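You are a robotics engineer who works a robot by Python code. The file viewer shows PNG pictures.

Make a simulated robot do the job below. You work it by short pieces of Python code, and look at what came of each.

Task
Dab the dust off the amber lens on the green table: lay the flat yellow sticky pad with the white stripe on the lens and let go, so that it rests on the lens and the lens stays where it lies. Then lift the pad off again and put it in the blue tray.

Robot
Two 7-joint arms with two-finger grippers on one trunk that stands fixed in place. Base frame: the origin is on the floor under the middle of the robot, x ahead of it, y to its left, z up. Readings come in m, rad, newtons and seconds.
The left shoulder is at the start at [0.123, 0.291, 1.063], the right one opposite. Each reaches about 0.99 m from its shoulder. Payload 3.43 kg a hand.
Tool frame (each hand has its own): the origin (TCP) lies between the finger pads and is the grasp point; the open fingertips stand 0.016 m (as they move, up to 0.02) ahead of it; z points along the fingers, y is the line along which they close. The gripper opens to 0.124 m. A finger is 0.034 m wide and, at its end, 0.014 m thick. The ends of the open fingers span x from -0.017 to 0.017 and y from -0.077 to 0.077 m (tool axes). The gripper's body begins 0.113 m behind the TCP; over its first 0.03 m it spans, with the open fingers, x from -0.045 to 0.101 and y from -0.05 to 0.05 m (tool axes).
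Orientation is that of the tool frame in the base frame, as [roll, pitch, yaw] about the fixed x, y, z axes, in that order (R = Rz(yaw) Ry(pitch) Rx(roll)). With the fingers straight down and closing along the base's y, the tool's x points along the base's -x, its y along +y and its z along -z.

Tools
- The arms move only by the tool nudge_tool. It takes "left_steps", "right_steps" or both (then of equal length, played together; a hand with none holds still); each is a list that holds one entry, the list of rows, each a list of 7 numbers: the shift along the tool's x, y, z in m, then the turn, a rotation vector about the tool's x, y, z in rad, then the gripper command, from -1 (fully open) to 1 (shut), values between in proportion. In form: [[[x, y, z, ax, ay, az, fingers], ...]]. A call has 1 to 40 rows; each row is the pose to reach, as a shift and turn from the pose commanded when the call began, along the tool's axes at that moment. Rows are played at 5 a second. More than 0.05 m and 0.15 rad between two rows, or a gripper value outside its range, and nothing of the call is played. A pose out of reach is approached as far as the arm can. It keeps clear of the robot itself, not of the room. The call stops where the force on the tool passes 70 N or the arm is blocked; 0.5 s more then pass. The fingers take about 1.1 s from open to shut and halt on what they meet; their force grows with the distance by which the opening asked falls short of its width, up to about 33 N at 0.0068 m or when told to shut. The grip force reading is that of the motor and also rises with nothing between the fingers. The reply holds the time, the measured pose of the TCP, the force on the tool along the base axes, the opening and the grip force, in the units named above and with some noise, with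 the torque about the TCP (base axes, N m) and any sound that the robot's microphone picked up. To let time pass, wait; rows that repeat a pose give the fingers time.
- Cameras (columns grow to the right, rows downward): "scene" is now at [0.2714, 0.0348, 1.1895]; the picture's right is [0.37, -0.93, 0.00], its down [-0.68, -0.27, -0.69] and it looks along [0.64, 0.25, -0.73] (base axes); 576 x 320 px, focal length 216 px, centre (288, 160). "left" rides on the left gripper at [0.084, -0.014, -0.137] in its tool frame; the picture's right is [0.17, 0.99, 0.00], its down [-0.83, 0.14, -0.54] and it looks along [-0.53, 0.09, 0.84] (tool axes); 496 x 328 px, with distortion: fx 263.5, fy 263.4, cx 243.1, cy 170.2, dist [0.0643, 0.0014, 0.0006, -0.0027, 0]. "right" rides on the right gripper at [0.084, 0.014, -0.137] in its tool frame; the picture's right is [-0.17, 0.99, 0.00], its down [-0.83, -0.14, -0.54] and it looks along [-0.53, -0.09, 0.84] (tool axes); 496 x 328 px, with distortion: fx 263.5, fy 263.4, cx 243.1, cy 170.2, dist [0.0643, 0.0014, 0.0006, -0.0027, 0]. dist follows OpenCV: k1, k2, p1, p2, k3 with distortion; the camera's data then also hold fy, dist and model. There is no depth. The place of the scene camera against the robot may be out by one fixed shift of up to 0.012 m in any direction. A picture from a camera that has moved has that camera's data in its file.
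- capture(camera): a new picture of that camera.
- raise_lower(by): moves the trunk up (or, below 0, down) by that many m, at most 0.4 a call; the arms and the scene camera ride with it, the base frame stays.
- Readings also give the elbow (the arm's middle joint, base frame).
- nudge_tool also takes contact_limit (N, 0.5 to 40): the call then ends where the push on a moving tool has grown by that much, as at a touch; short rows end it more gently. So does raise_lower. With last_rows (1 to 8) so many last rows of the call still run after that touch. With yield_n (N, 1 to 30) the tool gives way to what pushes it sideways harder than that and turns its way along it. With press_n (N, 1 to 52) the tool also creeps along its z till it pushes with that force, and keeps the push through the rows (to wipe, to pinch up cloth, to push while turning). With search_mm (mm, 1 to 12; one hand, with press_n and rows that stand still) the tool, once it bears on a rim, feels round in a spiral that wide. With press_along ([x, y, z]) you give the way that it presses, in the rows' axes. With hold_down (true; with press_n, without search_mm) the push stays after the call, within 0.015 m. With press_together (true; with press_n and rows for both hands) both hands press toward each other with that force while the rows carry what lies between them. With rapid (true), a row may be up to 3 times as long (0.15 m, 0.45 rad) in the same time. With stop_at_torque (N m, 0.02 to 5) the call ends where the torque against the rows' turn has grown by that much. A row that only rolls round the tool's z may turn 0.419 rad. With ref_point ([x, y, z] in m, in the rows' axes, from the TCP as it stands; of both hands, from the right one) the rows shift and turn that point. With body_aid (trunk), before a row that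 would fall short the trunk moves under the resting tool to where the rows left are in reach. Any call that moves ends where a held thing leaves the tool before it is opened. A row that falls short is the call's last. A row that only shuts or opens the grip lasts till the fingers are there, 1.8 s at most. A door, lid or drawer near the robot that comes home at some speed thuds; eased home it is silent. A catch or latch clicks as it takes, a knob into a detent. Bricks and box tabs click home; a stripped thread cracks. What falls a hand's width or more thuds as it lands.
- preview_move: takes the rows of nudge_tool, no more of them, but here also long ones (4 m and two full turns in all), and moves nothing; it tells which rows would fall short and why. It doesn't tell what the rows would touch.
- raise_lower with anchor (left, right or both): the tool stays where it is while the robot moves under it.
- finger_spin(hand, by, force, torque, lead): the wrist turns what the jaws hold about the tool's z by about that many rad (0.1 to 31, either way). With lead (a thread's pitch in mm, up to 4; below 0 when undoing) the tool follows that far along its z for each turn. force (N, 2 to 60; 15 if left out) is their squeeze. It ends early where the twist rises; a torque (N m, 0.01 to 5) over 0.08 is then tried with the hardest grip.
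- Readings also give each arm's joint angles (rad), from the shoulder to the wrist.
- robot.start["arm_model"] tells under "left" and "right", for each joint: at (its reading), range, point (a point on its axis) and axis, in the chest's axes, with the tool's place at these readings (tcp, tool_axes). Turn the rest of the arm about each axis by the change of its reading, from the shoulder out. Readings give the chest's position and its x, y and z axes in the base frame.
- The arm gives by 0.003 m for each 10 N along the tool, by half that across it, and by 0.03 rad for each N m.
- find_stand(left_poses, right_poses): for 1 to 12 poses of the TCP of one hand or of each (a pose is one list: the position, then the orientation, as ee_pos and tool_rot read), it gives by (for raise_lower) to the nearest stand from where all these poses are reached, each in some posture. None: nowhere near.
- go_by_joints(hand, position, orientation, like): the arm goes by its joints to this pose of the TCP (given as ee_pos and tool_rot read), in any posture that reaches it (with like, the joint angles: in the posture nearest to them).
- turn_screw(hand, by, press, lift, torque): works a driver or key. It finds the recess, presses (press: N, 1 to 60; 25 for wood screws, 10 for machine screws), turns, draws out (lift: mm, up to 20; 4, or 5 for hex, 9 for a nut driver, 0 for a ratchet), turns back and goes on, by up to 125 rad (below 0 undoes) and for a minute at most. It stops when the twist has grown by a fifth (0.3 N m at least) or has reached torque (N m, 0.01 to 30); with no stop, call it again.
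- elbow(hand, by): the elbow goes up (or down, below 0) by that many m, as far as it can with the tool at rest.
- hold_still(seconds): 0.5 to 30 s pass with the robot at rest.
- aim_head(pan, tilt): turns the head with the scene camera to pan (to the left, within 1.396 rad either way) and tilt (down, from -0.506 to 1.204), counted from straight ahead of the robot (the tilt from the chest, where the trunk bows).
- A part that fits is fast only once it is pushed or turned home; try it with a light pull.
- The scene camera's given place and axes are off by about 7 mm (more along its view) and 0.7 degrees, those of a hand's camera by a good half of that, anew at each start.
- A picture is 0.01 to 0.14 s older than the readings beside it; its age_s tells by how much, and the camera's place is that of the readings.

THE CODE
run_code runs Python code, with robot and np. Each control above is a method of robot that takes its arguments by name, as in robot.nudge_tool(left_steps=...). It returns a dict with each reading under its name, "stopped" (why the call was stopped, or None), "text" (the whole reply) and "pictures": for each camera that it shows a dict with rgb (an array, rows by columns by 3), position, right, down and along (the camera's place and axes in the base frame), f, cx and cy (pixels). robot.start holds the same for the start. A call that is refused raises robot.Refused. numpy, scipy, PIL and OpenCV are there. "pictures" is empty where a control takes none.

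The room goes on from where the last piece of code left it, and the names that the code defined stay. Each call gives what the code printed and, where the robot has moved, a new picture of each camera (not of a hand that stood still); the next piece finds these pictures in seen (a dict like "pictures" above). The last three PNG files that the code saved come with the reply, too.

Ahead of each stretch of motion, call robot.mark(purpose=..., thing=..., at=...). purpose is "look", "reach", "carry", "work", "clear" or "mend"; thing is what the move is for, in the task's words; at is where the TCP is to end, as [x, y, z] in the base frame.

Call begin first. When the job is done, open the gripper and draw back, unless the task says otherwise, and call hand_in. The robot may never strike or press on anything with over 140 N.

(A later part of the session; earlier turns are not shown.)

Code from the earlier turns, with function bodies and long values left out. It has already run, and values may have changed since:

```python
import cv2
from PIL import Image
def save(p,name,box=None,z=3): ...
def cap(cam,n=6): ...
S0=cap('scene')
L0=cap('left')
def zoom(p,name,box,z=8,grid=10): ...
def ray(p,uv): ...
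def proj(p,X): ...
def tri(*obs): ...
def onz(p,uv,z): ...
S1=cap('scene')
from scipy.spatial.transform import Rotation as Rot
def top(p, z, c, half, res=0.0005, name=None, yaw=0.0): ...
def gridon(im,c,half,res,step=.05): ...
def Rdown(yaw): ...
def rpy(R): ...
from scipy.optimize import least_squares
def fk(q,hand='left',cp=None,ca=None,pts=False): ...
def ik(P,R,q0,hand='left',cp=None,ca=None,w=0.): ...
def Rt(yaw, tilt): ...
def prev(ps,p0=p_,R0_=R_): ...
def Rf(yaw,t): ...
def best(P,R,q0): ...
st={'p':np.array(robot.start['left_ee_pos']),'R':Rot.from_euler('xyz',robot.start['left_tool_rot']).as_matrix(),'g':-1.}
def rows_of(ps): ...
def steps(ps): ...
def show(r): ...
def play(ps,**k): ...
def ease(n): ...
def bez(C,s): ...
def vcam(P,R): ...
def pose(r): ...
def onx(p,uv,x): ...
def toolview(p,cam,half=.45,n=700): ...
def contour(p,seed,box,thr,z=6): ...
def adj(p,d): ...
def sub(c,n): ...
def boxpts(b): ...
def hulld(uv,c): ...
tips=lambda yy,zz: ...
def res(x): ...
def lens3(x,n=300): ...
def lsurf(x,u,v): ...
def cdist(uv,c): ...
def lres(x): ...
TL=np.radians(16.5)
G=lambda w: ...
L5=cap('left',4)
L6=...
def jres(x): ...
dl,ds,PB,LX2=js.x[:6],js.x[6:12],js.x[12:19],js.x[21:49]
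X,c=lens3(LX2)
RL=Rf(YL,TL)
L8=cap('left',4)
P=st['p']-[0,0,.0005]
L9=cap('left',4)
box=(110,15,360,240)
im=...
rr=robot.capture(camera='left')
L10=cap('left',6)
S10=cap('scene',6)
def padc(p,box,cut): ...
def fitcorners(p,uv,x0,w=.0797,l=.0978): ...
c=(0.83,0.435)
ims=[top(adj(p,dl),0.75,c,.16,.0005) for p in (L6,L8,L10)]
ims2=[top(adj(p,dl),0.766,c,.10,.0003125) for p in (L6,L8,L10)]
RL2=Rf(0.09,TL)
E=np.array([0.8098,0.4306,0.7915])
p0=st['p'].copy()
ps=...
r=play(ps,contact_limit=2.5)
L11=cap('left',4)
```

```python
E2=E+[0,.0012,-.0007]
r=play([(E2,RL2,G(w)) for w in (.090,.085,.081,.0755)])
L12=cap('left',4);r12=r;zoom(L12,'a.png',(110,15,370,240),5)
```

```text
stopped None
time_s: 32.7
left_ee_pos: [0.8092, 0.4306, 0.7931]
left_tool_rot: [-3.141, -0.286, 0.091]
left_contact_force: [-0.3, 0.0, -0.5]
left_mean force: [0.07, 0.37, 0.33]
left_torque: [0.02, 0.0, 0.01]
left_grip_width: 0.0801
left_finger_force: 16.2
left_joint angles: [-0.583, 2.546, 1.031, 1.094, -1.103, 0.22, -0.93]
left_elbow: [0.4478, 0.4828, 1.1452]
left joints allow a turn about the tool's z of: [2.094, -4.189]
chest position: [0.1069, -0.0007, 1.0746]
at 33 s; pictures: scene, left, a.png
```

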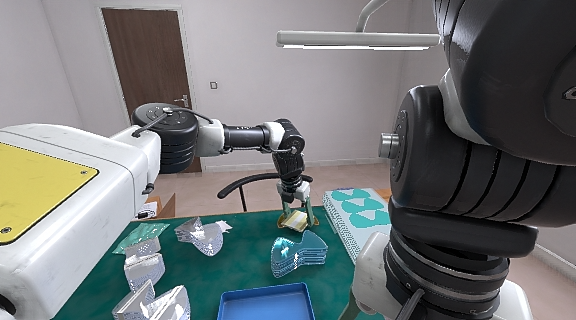

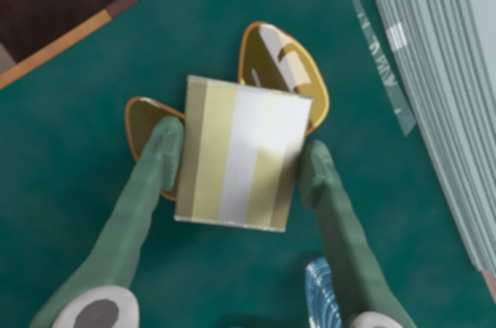

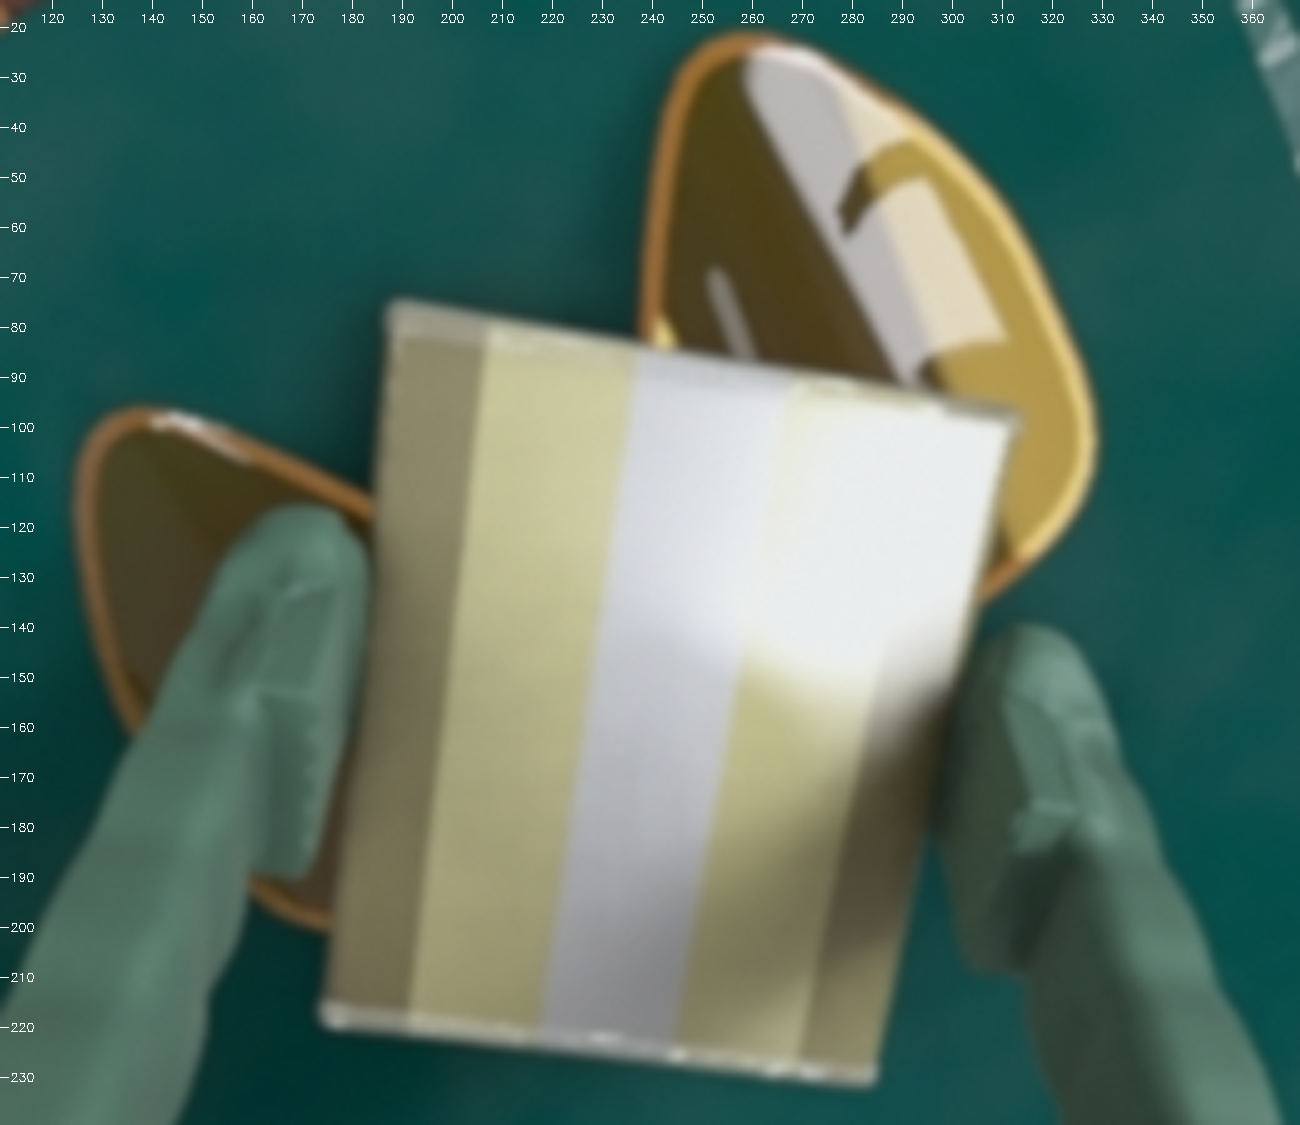

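```python
from scipy.ndimage import map_coordinates
def edges(p,uv):
    uv=np.array(uv,float);cen=uv.mean(0);ch=np.array(p['rgb'])[...,0];Ls=[]
    return uv
def align(a,b,uv):
    # homography of the pad's face between two pictures, from corner patches
    out=[]
    for (u,v),(du,dv) in uv:
        A=np.float32(a['rgb'][...,0]);B=np.float32(b['rgb'][...,0])
        g=np.mgrid[-7:8,-7:8].reshape(2,-1).astype(float)
        t=map_coordinates(A,g+[[v],[u]],order=3)
        f=lambda x:map_coordinates(B,g+[[v+x[1]],[u+x[0]]],order=1)*x[2]+x[3]-t
        s=least_squares(f,[du,dv,1,0],diff_step=1e-2,loss='soft_l1',f_scale=4);out.append((u+s.x[0],v+s.x[1]))
    return np.array(out)
c8=np.array([(174.5,211.8),(284.2,224.8),(314,89.3),(188.7,66.5)])
V0=vcam([0,0,0],Rf(0,TL))
for nm,p,d in (('L5',L5,(.2,.2)),('L8',L8,(.2,.2)),('L11',L11,(-1.5,7)),('L12',L12,(-.5,7))):
    uv=align(L8,p,[(c,d) for c in c8]);print(nm,uv.round(1).tolist(),fitcorners(V0,uv,[0,0,-.017,0,0,0]))
```

```text
L5 [[175.1, 212.1], [284.2, 224.6], [298.2, 103.9], [188.3, 66.3]] (array([ 0.004 , -0.0006, -0.0246,  0.2835,  0.4653,  0.0251]), np.float64(5.844145032361126))
L8 [[174.5, 211.8], [284.2, 224.8], [314.0, 89.3], [188.7, 66.5]] (array([ 0.0022, -0.0005, -0.0182,  0.005 ,  0.0041,  0.007 ]), np.float64(0.7017444404029902))
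L11 [[172.5, 219.6], [283.4, 231.9], [313.0, 95.6], [186.1, 73.2]] (array([-0.002 , -0.0001, -0.0147,  0.0086,  0.0053,  0.01  ]), np.float64(0.5354087076042902))
L12 [[173.2, 219.8], [284.6, 232.1], [314.0, 95.6], [187.0, 73.3]] (array([-0.0019, -0.0007, -0.0144,  0.0088,  0.0074,  0.0108]), np.float64(0.7054867361097195))
at 33 s; pictures: none, as the robot has not moved
```

```python
D=np.array([0.806,0.435,0.815])
robot.mark(purpose="carry",thing="the flat yellow sticky pad, off the lens and to the blue tray",at=[0.495,0.300,0.776])
r=play([(bez([st['p'],st['p']+[0,0,.018],D],s),RL2,G(.0755)) for s in ease(6)])
L13=cap('left',6);r13=r;zoom(L13,'a.png',(110,15,370,240),5)
c12=np.array([[173.2, 219.8], [284.6, 232.1], [314.0, 95.6], [187.0, 73.3]])
print(align(L12,L13,[(c,(.2,.2)) for c in c12]))
F=np.array([0.496,0.301,0.822])
CPS=[st['p'],[0.76,0.48,0.865],[0.62,0.56,0.865],[0.515,0.45,0.87],[0.498,0.315,0.865],F]
ps=[(bez(CPS,s),Rf(.09+(.775-.09)*s,TL),G(.0755)) for s in ease(22)]
print(steps(ps),robot.preview_move(left_steps=[rows_of(ps+[(F-[0,0,.05],Rf(.775,TL),G(.0755))])])['text'])
q=np.array(r['left_joint angles'])
for P,R,g in ps[1::2]:
    q,e=ik(P,R,q,w=1e-3);print(P.round(3),q.round(2),round(e,4),fk(q,pts=True)[2][[3,4,5]].round(2).tolist())
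```

```text
stopped None
time_s: 34.3
left_ee_pos: [0.8048, 0.4358, 0.817]
left_tool_rot: [-3.141, -0.286, 0.091]
left_contact_force: [-0.4, 0.6, 0.5]
left_torque: [-0.03, -0.01, 0.01]
left_grip_width: 0.0801
left_finger_force: 16.2
left_joint angles: [-0.536, 2.538, 1.023, 1.107, -1.133, 0.241, -0.935]
left_elbow: [0.4402, 0.4868, 1.1562]
left joints allow a turn about the tool's z of: [2.094, -4.189]
chest position: [0.1068, -0.0007, 1.0746]
[[173.1453 219.7152]
 [284.4428 232.053 ]
 [313.0018  95.4296]
 [186.9584  73.2709]]
(np.float64(0.0331699422139838), 0.046575882794891145) every row is in reach
[0.8   0.44  0.821] [-0.52  2.52  1.03  1.14 -1.14  0.23 -0.92] 0.0 [[0.44, 0.49, 1.16], [0.7, 0.42, 1.13], [0.73, 0.43, 1.06]]
[0.78  0.456 0.833] [-0.48  2.45  1.03  1.23 -1.18  0.2  -0.87] 0.0 [[0.42, 0.51, 1.17], [0.68, 0.43, 1.14], [0.71, 0.45, 1.07]]
[0.74  0.476 0.847] [-0.41  2.34  1.04  1.39 -1.23  0.14 -0.78] 0.0 [[0.39, 0.55, 1.18], [0.64, 0.45, 1.16], [0.67, 0.46, 1.08]]
[0.684 0.488 0.857] [-0.33  2.21  1.05  1.62 -1.31  0.08 -0.63] 0.0 [[0.35, 0.58, 1.18], [0.59, 0.46, 1.17], [0.62, 0.47, 1.09]]
[0.621 0.478 0.863] [-0.26  2.11  1.07  1.87 -1.4   0.03 -0.4 ] 0.0 [[0.31, 0.61, 1.18], [0.53, 0.44, 1.17], [0.56, 0.45, 1.1]]
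[0.566 0.442 0.863] [-0.2   2.1   1.06  2.12 -1.46  0.04 -0.08] 0.0 [[0.3, 0.61, 1.19], [0.48, 0.4, 1.17], [0.5, 0.41, 1.1]]
[0.527 0.392 0.859] [-0.19  2.19  1.07  2.3  -1.46  0.07  0.27] 0.0 [[0.32, 0.59, 1.21], [0.44, 0.34, 1.17], [0.47, 0.35, 1.09]]
[0.507 0.345 0.85 ] [-0.22  2.33  1.11  2.39 -1.43  0.08  0.57] 0.0 [[0.36, 0.55, 1.23], [0.43, 0.29, 1.16], [0.45, 0.3, 1.09]]
[0.498 0.315 0.838] [-0.26  2.44  1.12  2.41 -1.41  0.08  0.76] 0.0 [[0.39, 0.52, 1.23], [0.42, 0.26, 1.15], [0.45, 0.27, 1.07]]
[0.496 0.303 0.827] [-0.29  2.49  1.12  2.41 -1.41  0.07  0.85] 0.0 [[0.4, 0.5, 1.23], [0.42, 0.24, 1.14], [0.45, 0.26, 1.06]]
[0.496 0.301 0.822] [-0.3   2.5   1.12  2.4  -1.4   0.06  0.88] 0.0 [[0.41, 0.5, 1.23], [0.43, 0.24, 1.13], [0.45, 0.25, 1.06]]
at 34 s; pictures: scene, left, a.png
```

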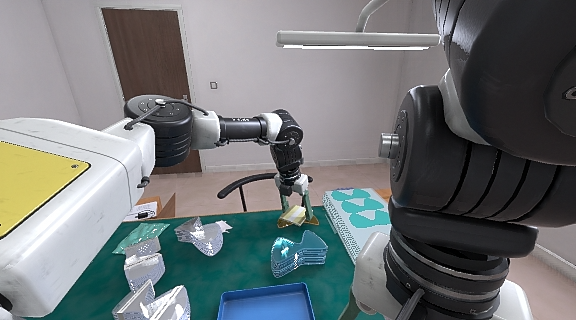

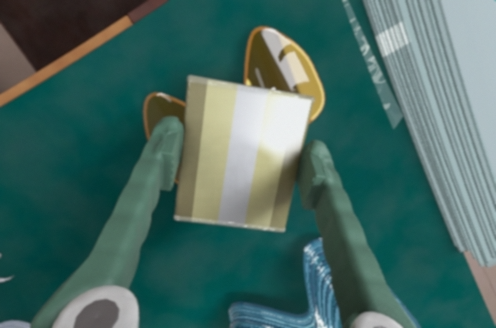

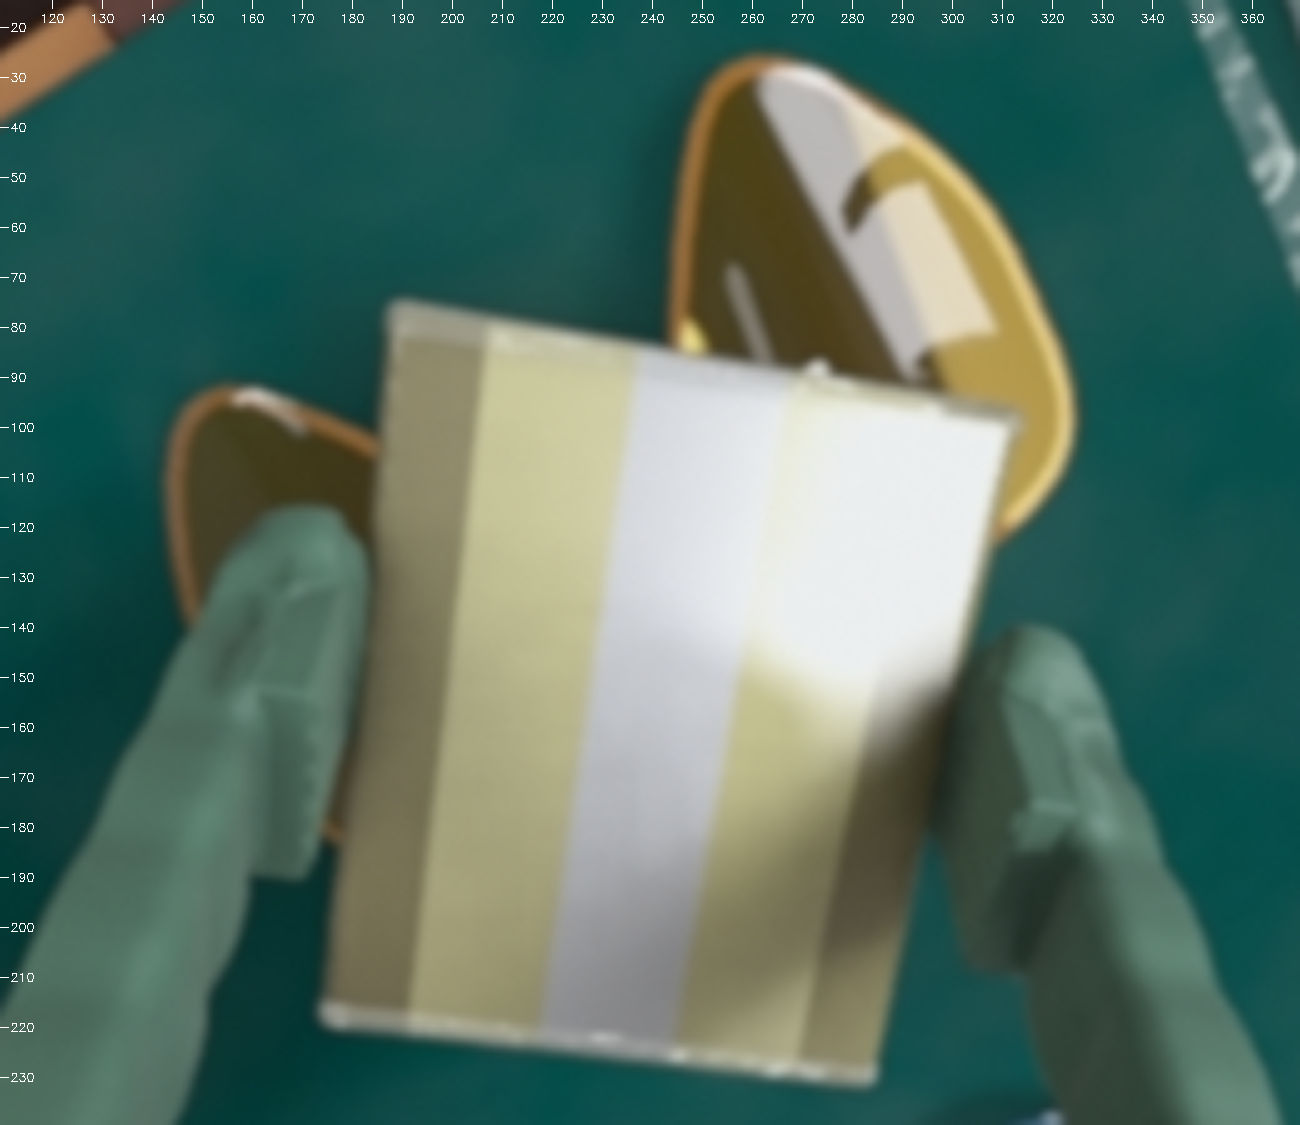

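```python
F=np.array([0.490,0.306,0.815]);RT=Rf(.775,TL)
CPS=[st['p'],[0.76,0.48,0.865],[0.62,0.56,0.865],[0.515,0.45,0.87],[0.492,0.32,0.865],F]
ps=[(bez(CPS,s),Rf(.09+(.775-.09)*s,TL),G(.0755)) for s in ease(22)]
pv=robot.preview_move(left_steps=[rows_of(ps+[(F-[0,0,.045],RT,G(.0755))])])['text'];print(pv)
if pv.startswith('every'):
    robot.mark(purpose="carry",thing="the flat yellow sticky pad, into the blue tray",at=[0.490,0.306,0.776])
    r=play(ps)
    L14=cap('left',4);r14=r
    c=(0.494,0.298);im=top(adj(L14,dl),0.777,c,.16,.0004,yaw=.775);cv2.rectangle(im,(152,237),(657,563),(255,255,0),1)
    Image.fromarray(im).save('a.png');save(L14,'b.png',z=2)
```

```text
every row is in reach
stopped None
time_s: 38.9
left_ee_pos: [0.4908, 0.3053, 0.8167]
left_tool_rot: [-3.141, -0.287, 0.774]
left_contact_force: [-0.5, 0.2, 0.1]
left_torque: [0.0, -0.02, 0.0]
left_grip_width: 0.0801
left_finger_force: 15.7
left_joint angles: [-0.176, 2.56, 0.92, 2.424, -1.229, 0.042, 0.888]
left_elbow: [0.3916, 0.4804, 1.2661]
left joints allow a turn about the tool's z of: [3.84, -2.094]
chest position: [0.1068, 0.0012, 1.076]
at 39 s; pictures: scene, left, a.png, b.png
```

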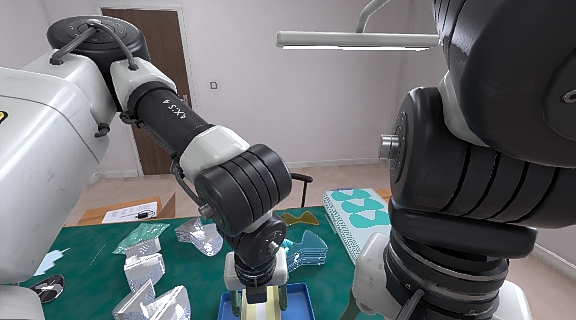

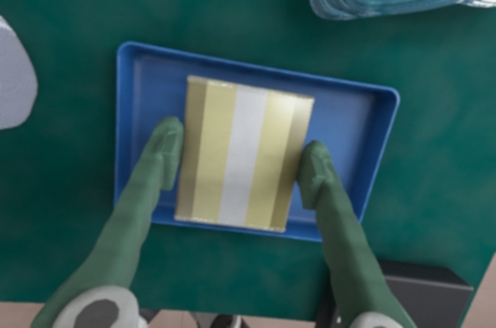

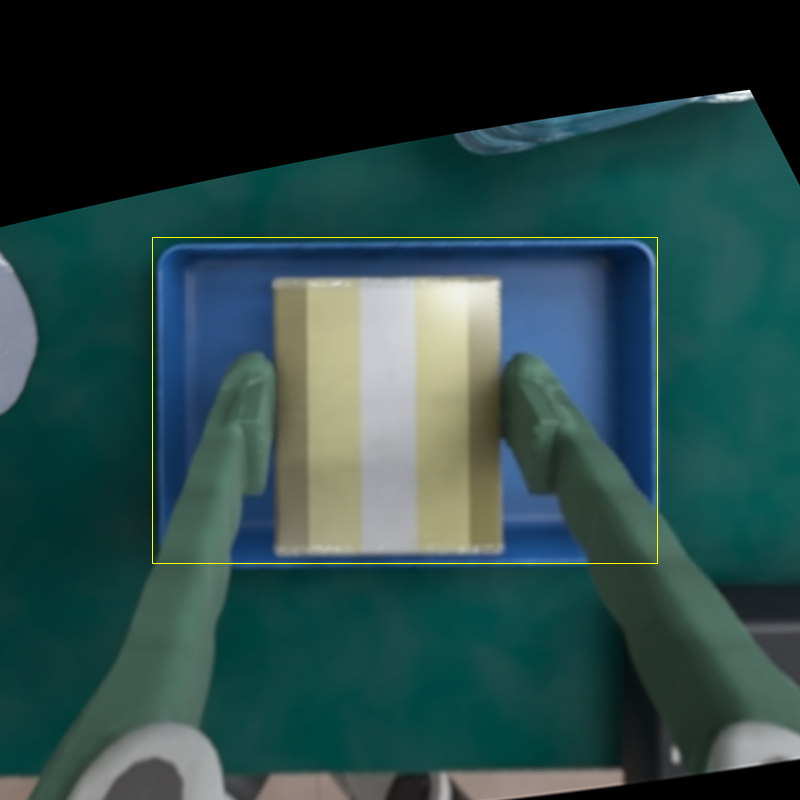

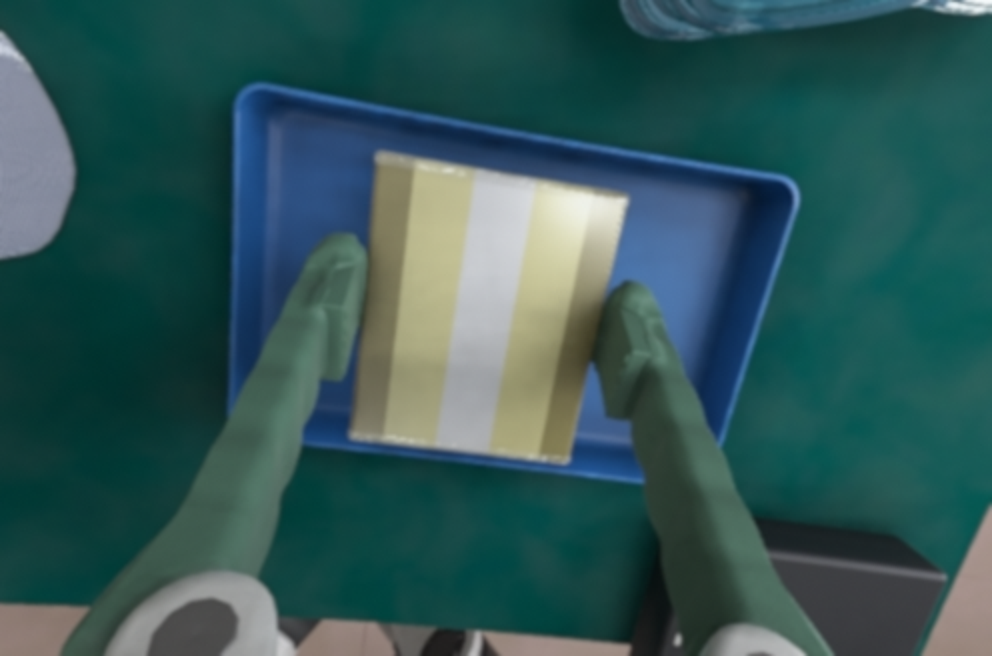

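```python
zs=[.811,.806,.801,.796,.791,.786,.782,.7795,.778,.777,.776,.775,.774,.773,.772,.771,.770,.769]
r=play([(np.array([.489,.3045,z]),RT,G(.0755)) for z in zs],contact_limit=2.5)
```

```text
stopped stopped in row 15 (left hand): the force on the tool changed by as much as was asked; the commanded pose now lies on the row's line, as far along as the tool got
time_s: 42.4
left_ee_pos: [0.4891, 0.3037, 0.7745]
left_tool_rot: [-3.141, -0.287, 0.772]
left_contact_force: [0.5, 0.1, 0.2]
left_torque: [0.04, 0.01, -0.01]
left_grip_width: 0.0801
left_finger_force: 15.2
left_joint angles: [-0.321, 2.562, 0.946, 2.416, -1.267, -0.079, 0.916]
left_elbow: [0.4185, 0.4774, 1.2235]
left joints allow a turn about the tool's z of: [3.84, -2.094]
chest position: [0.1069, 0.0012, 1.0758]
stopped in row 15 (left hand): the force on the tool changed by as much as was asked; the commanded pose now lies on the row's line, as far along as the tool got
at 42 s; pictures: scene, left
```

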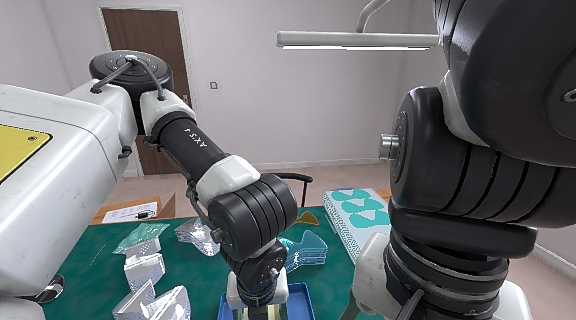

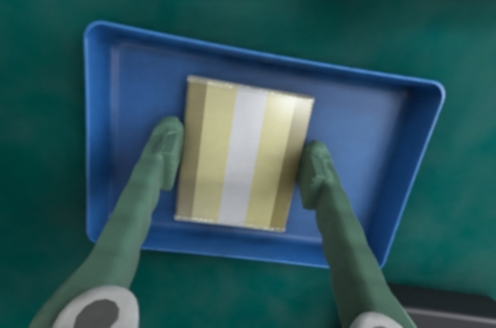

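```python
P=st['p'].copy();Z=np.array([0.505,0.40,0.895])
ps=[(P,RT,G(w)) for w in (.084,.104)]+[(bez([P,P+[0,0,.08],P+[.005,.03,.10],Z],s),Rf(.775,TL*(1-.5*s*s)),G(.104) if s<.3 else -1) for s in ease(11)]
pv=robot.preview_move(left_steps=[rows_of(ps)])['text'];print(pv,steps(ps))
if pv.startswith('every'):
    robot.mark(purpose="clear",thing="the flat yellow sticky pad in the blue tray",at=Z.tolist())
    r=play(ps)
    L15=cap('left',4);S15=cap('scene',4);save(L15,'a.png',z=2)
    Image.fromarray(np.vstack([zoom(p,'t.png',(95,195,345,320),5) for p in (S1,S15)])).save('t.png')
```

```text
every row is in reach (np.float64(0.020048713774328316), 0.02576387459337032)
stopped None
time_s: 45.8
left_ee_pos: [0.5053, 0.4005, 0.8966]
left_tool_rot: [3.141, -0.144, 0.772]
left_contact_force: [-0.1, -0.4, -0.5]
left_torque: [0.03, 0.01, -0.02]
left_grip_width: 0.1238
left_finger_force: 0.1
left_joint angles: [0.162, 2.288, 0.71, 2.229, -1.26, 0.358, 0.361]
left_elbow: [0.2805, 0.5658, 1.2825]
left joints allow a turn about the tool's z of: [3.316, -2.618]
chest position: [0.1066, -0.0002, 1.0749]
at 46 s; pictures: scene, left, a.png, t.png
```

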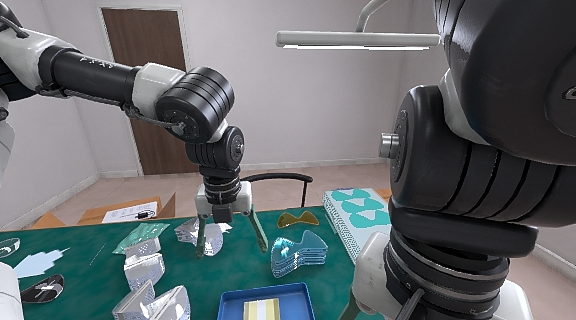

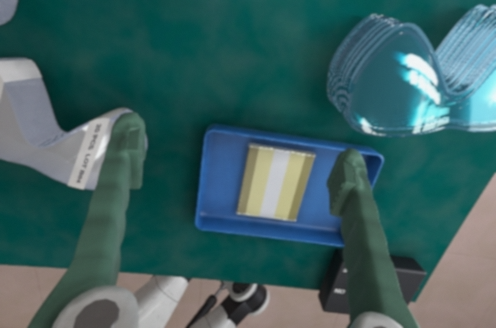

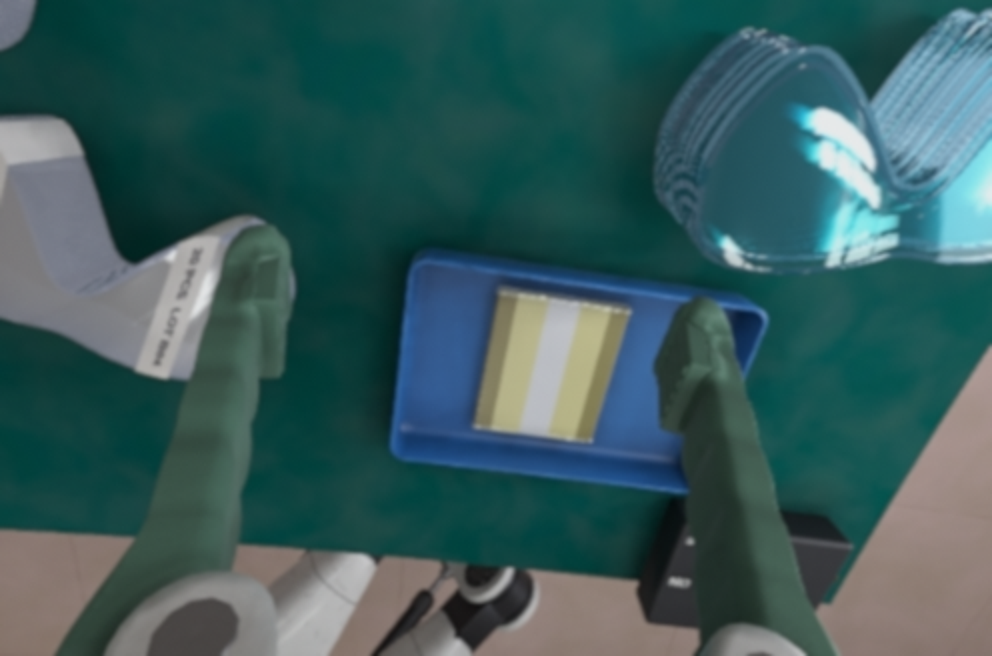

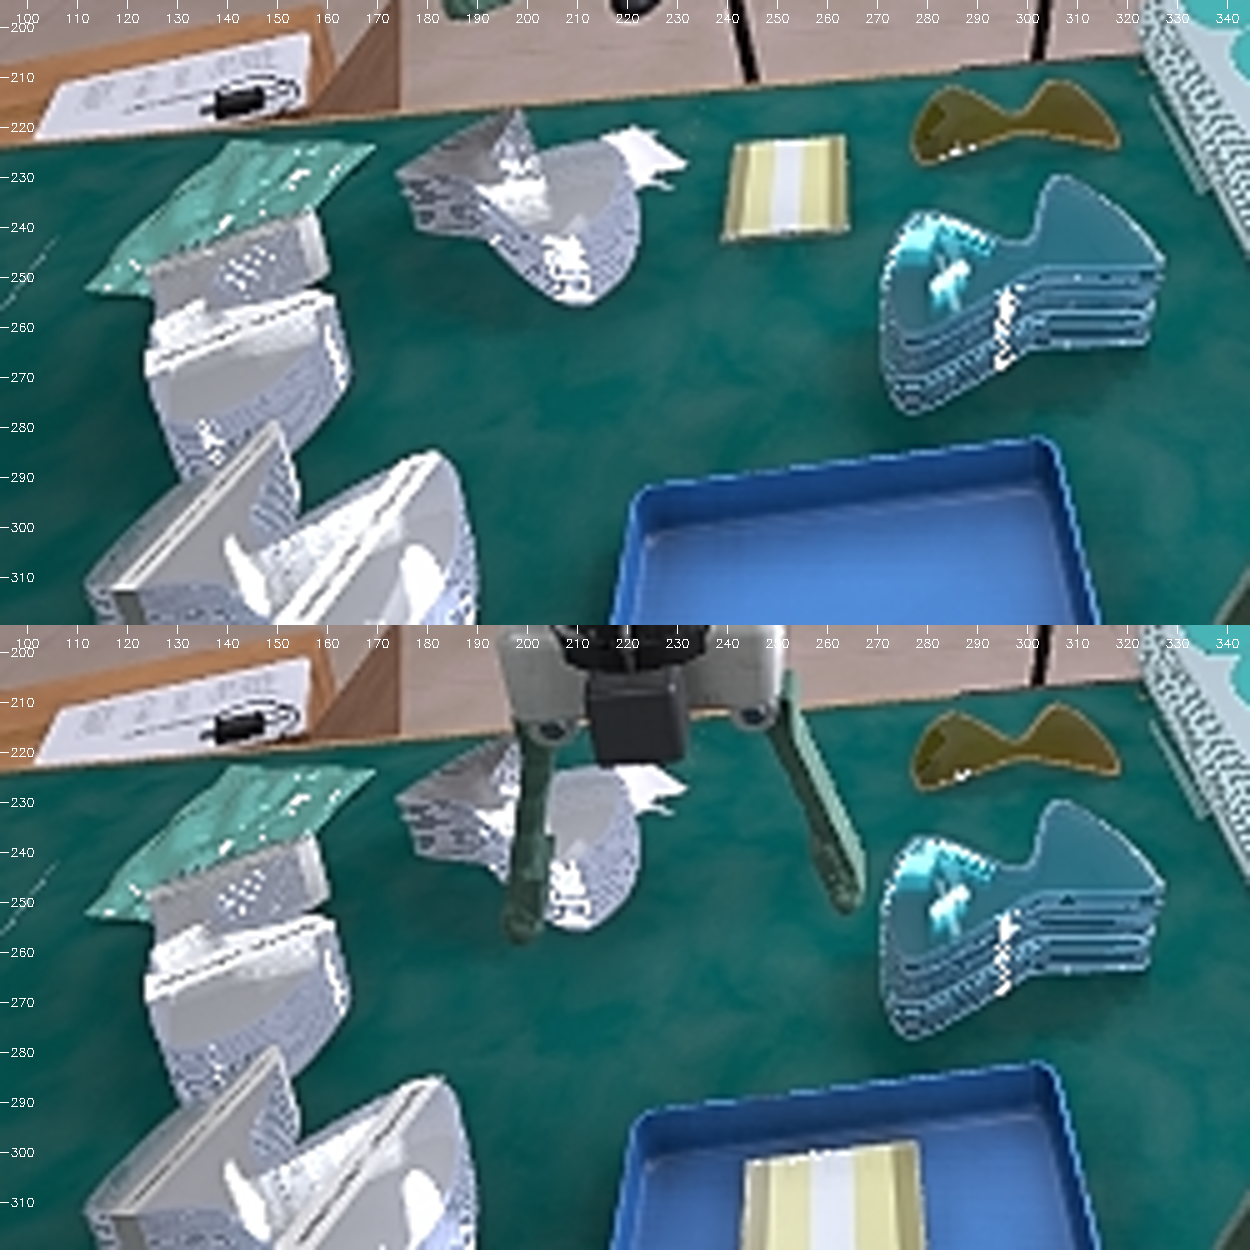

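Request:
hand_in()

```text
Handed in.
```

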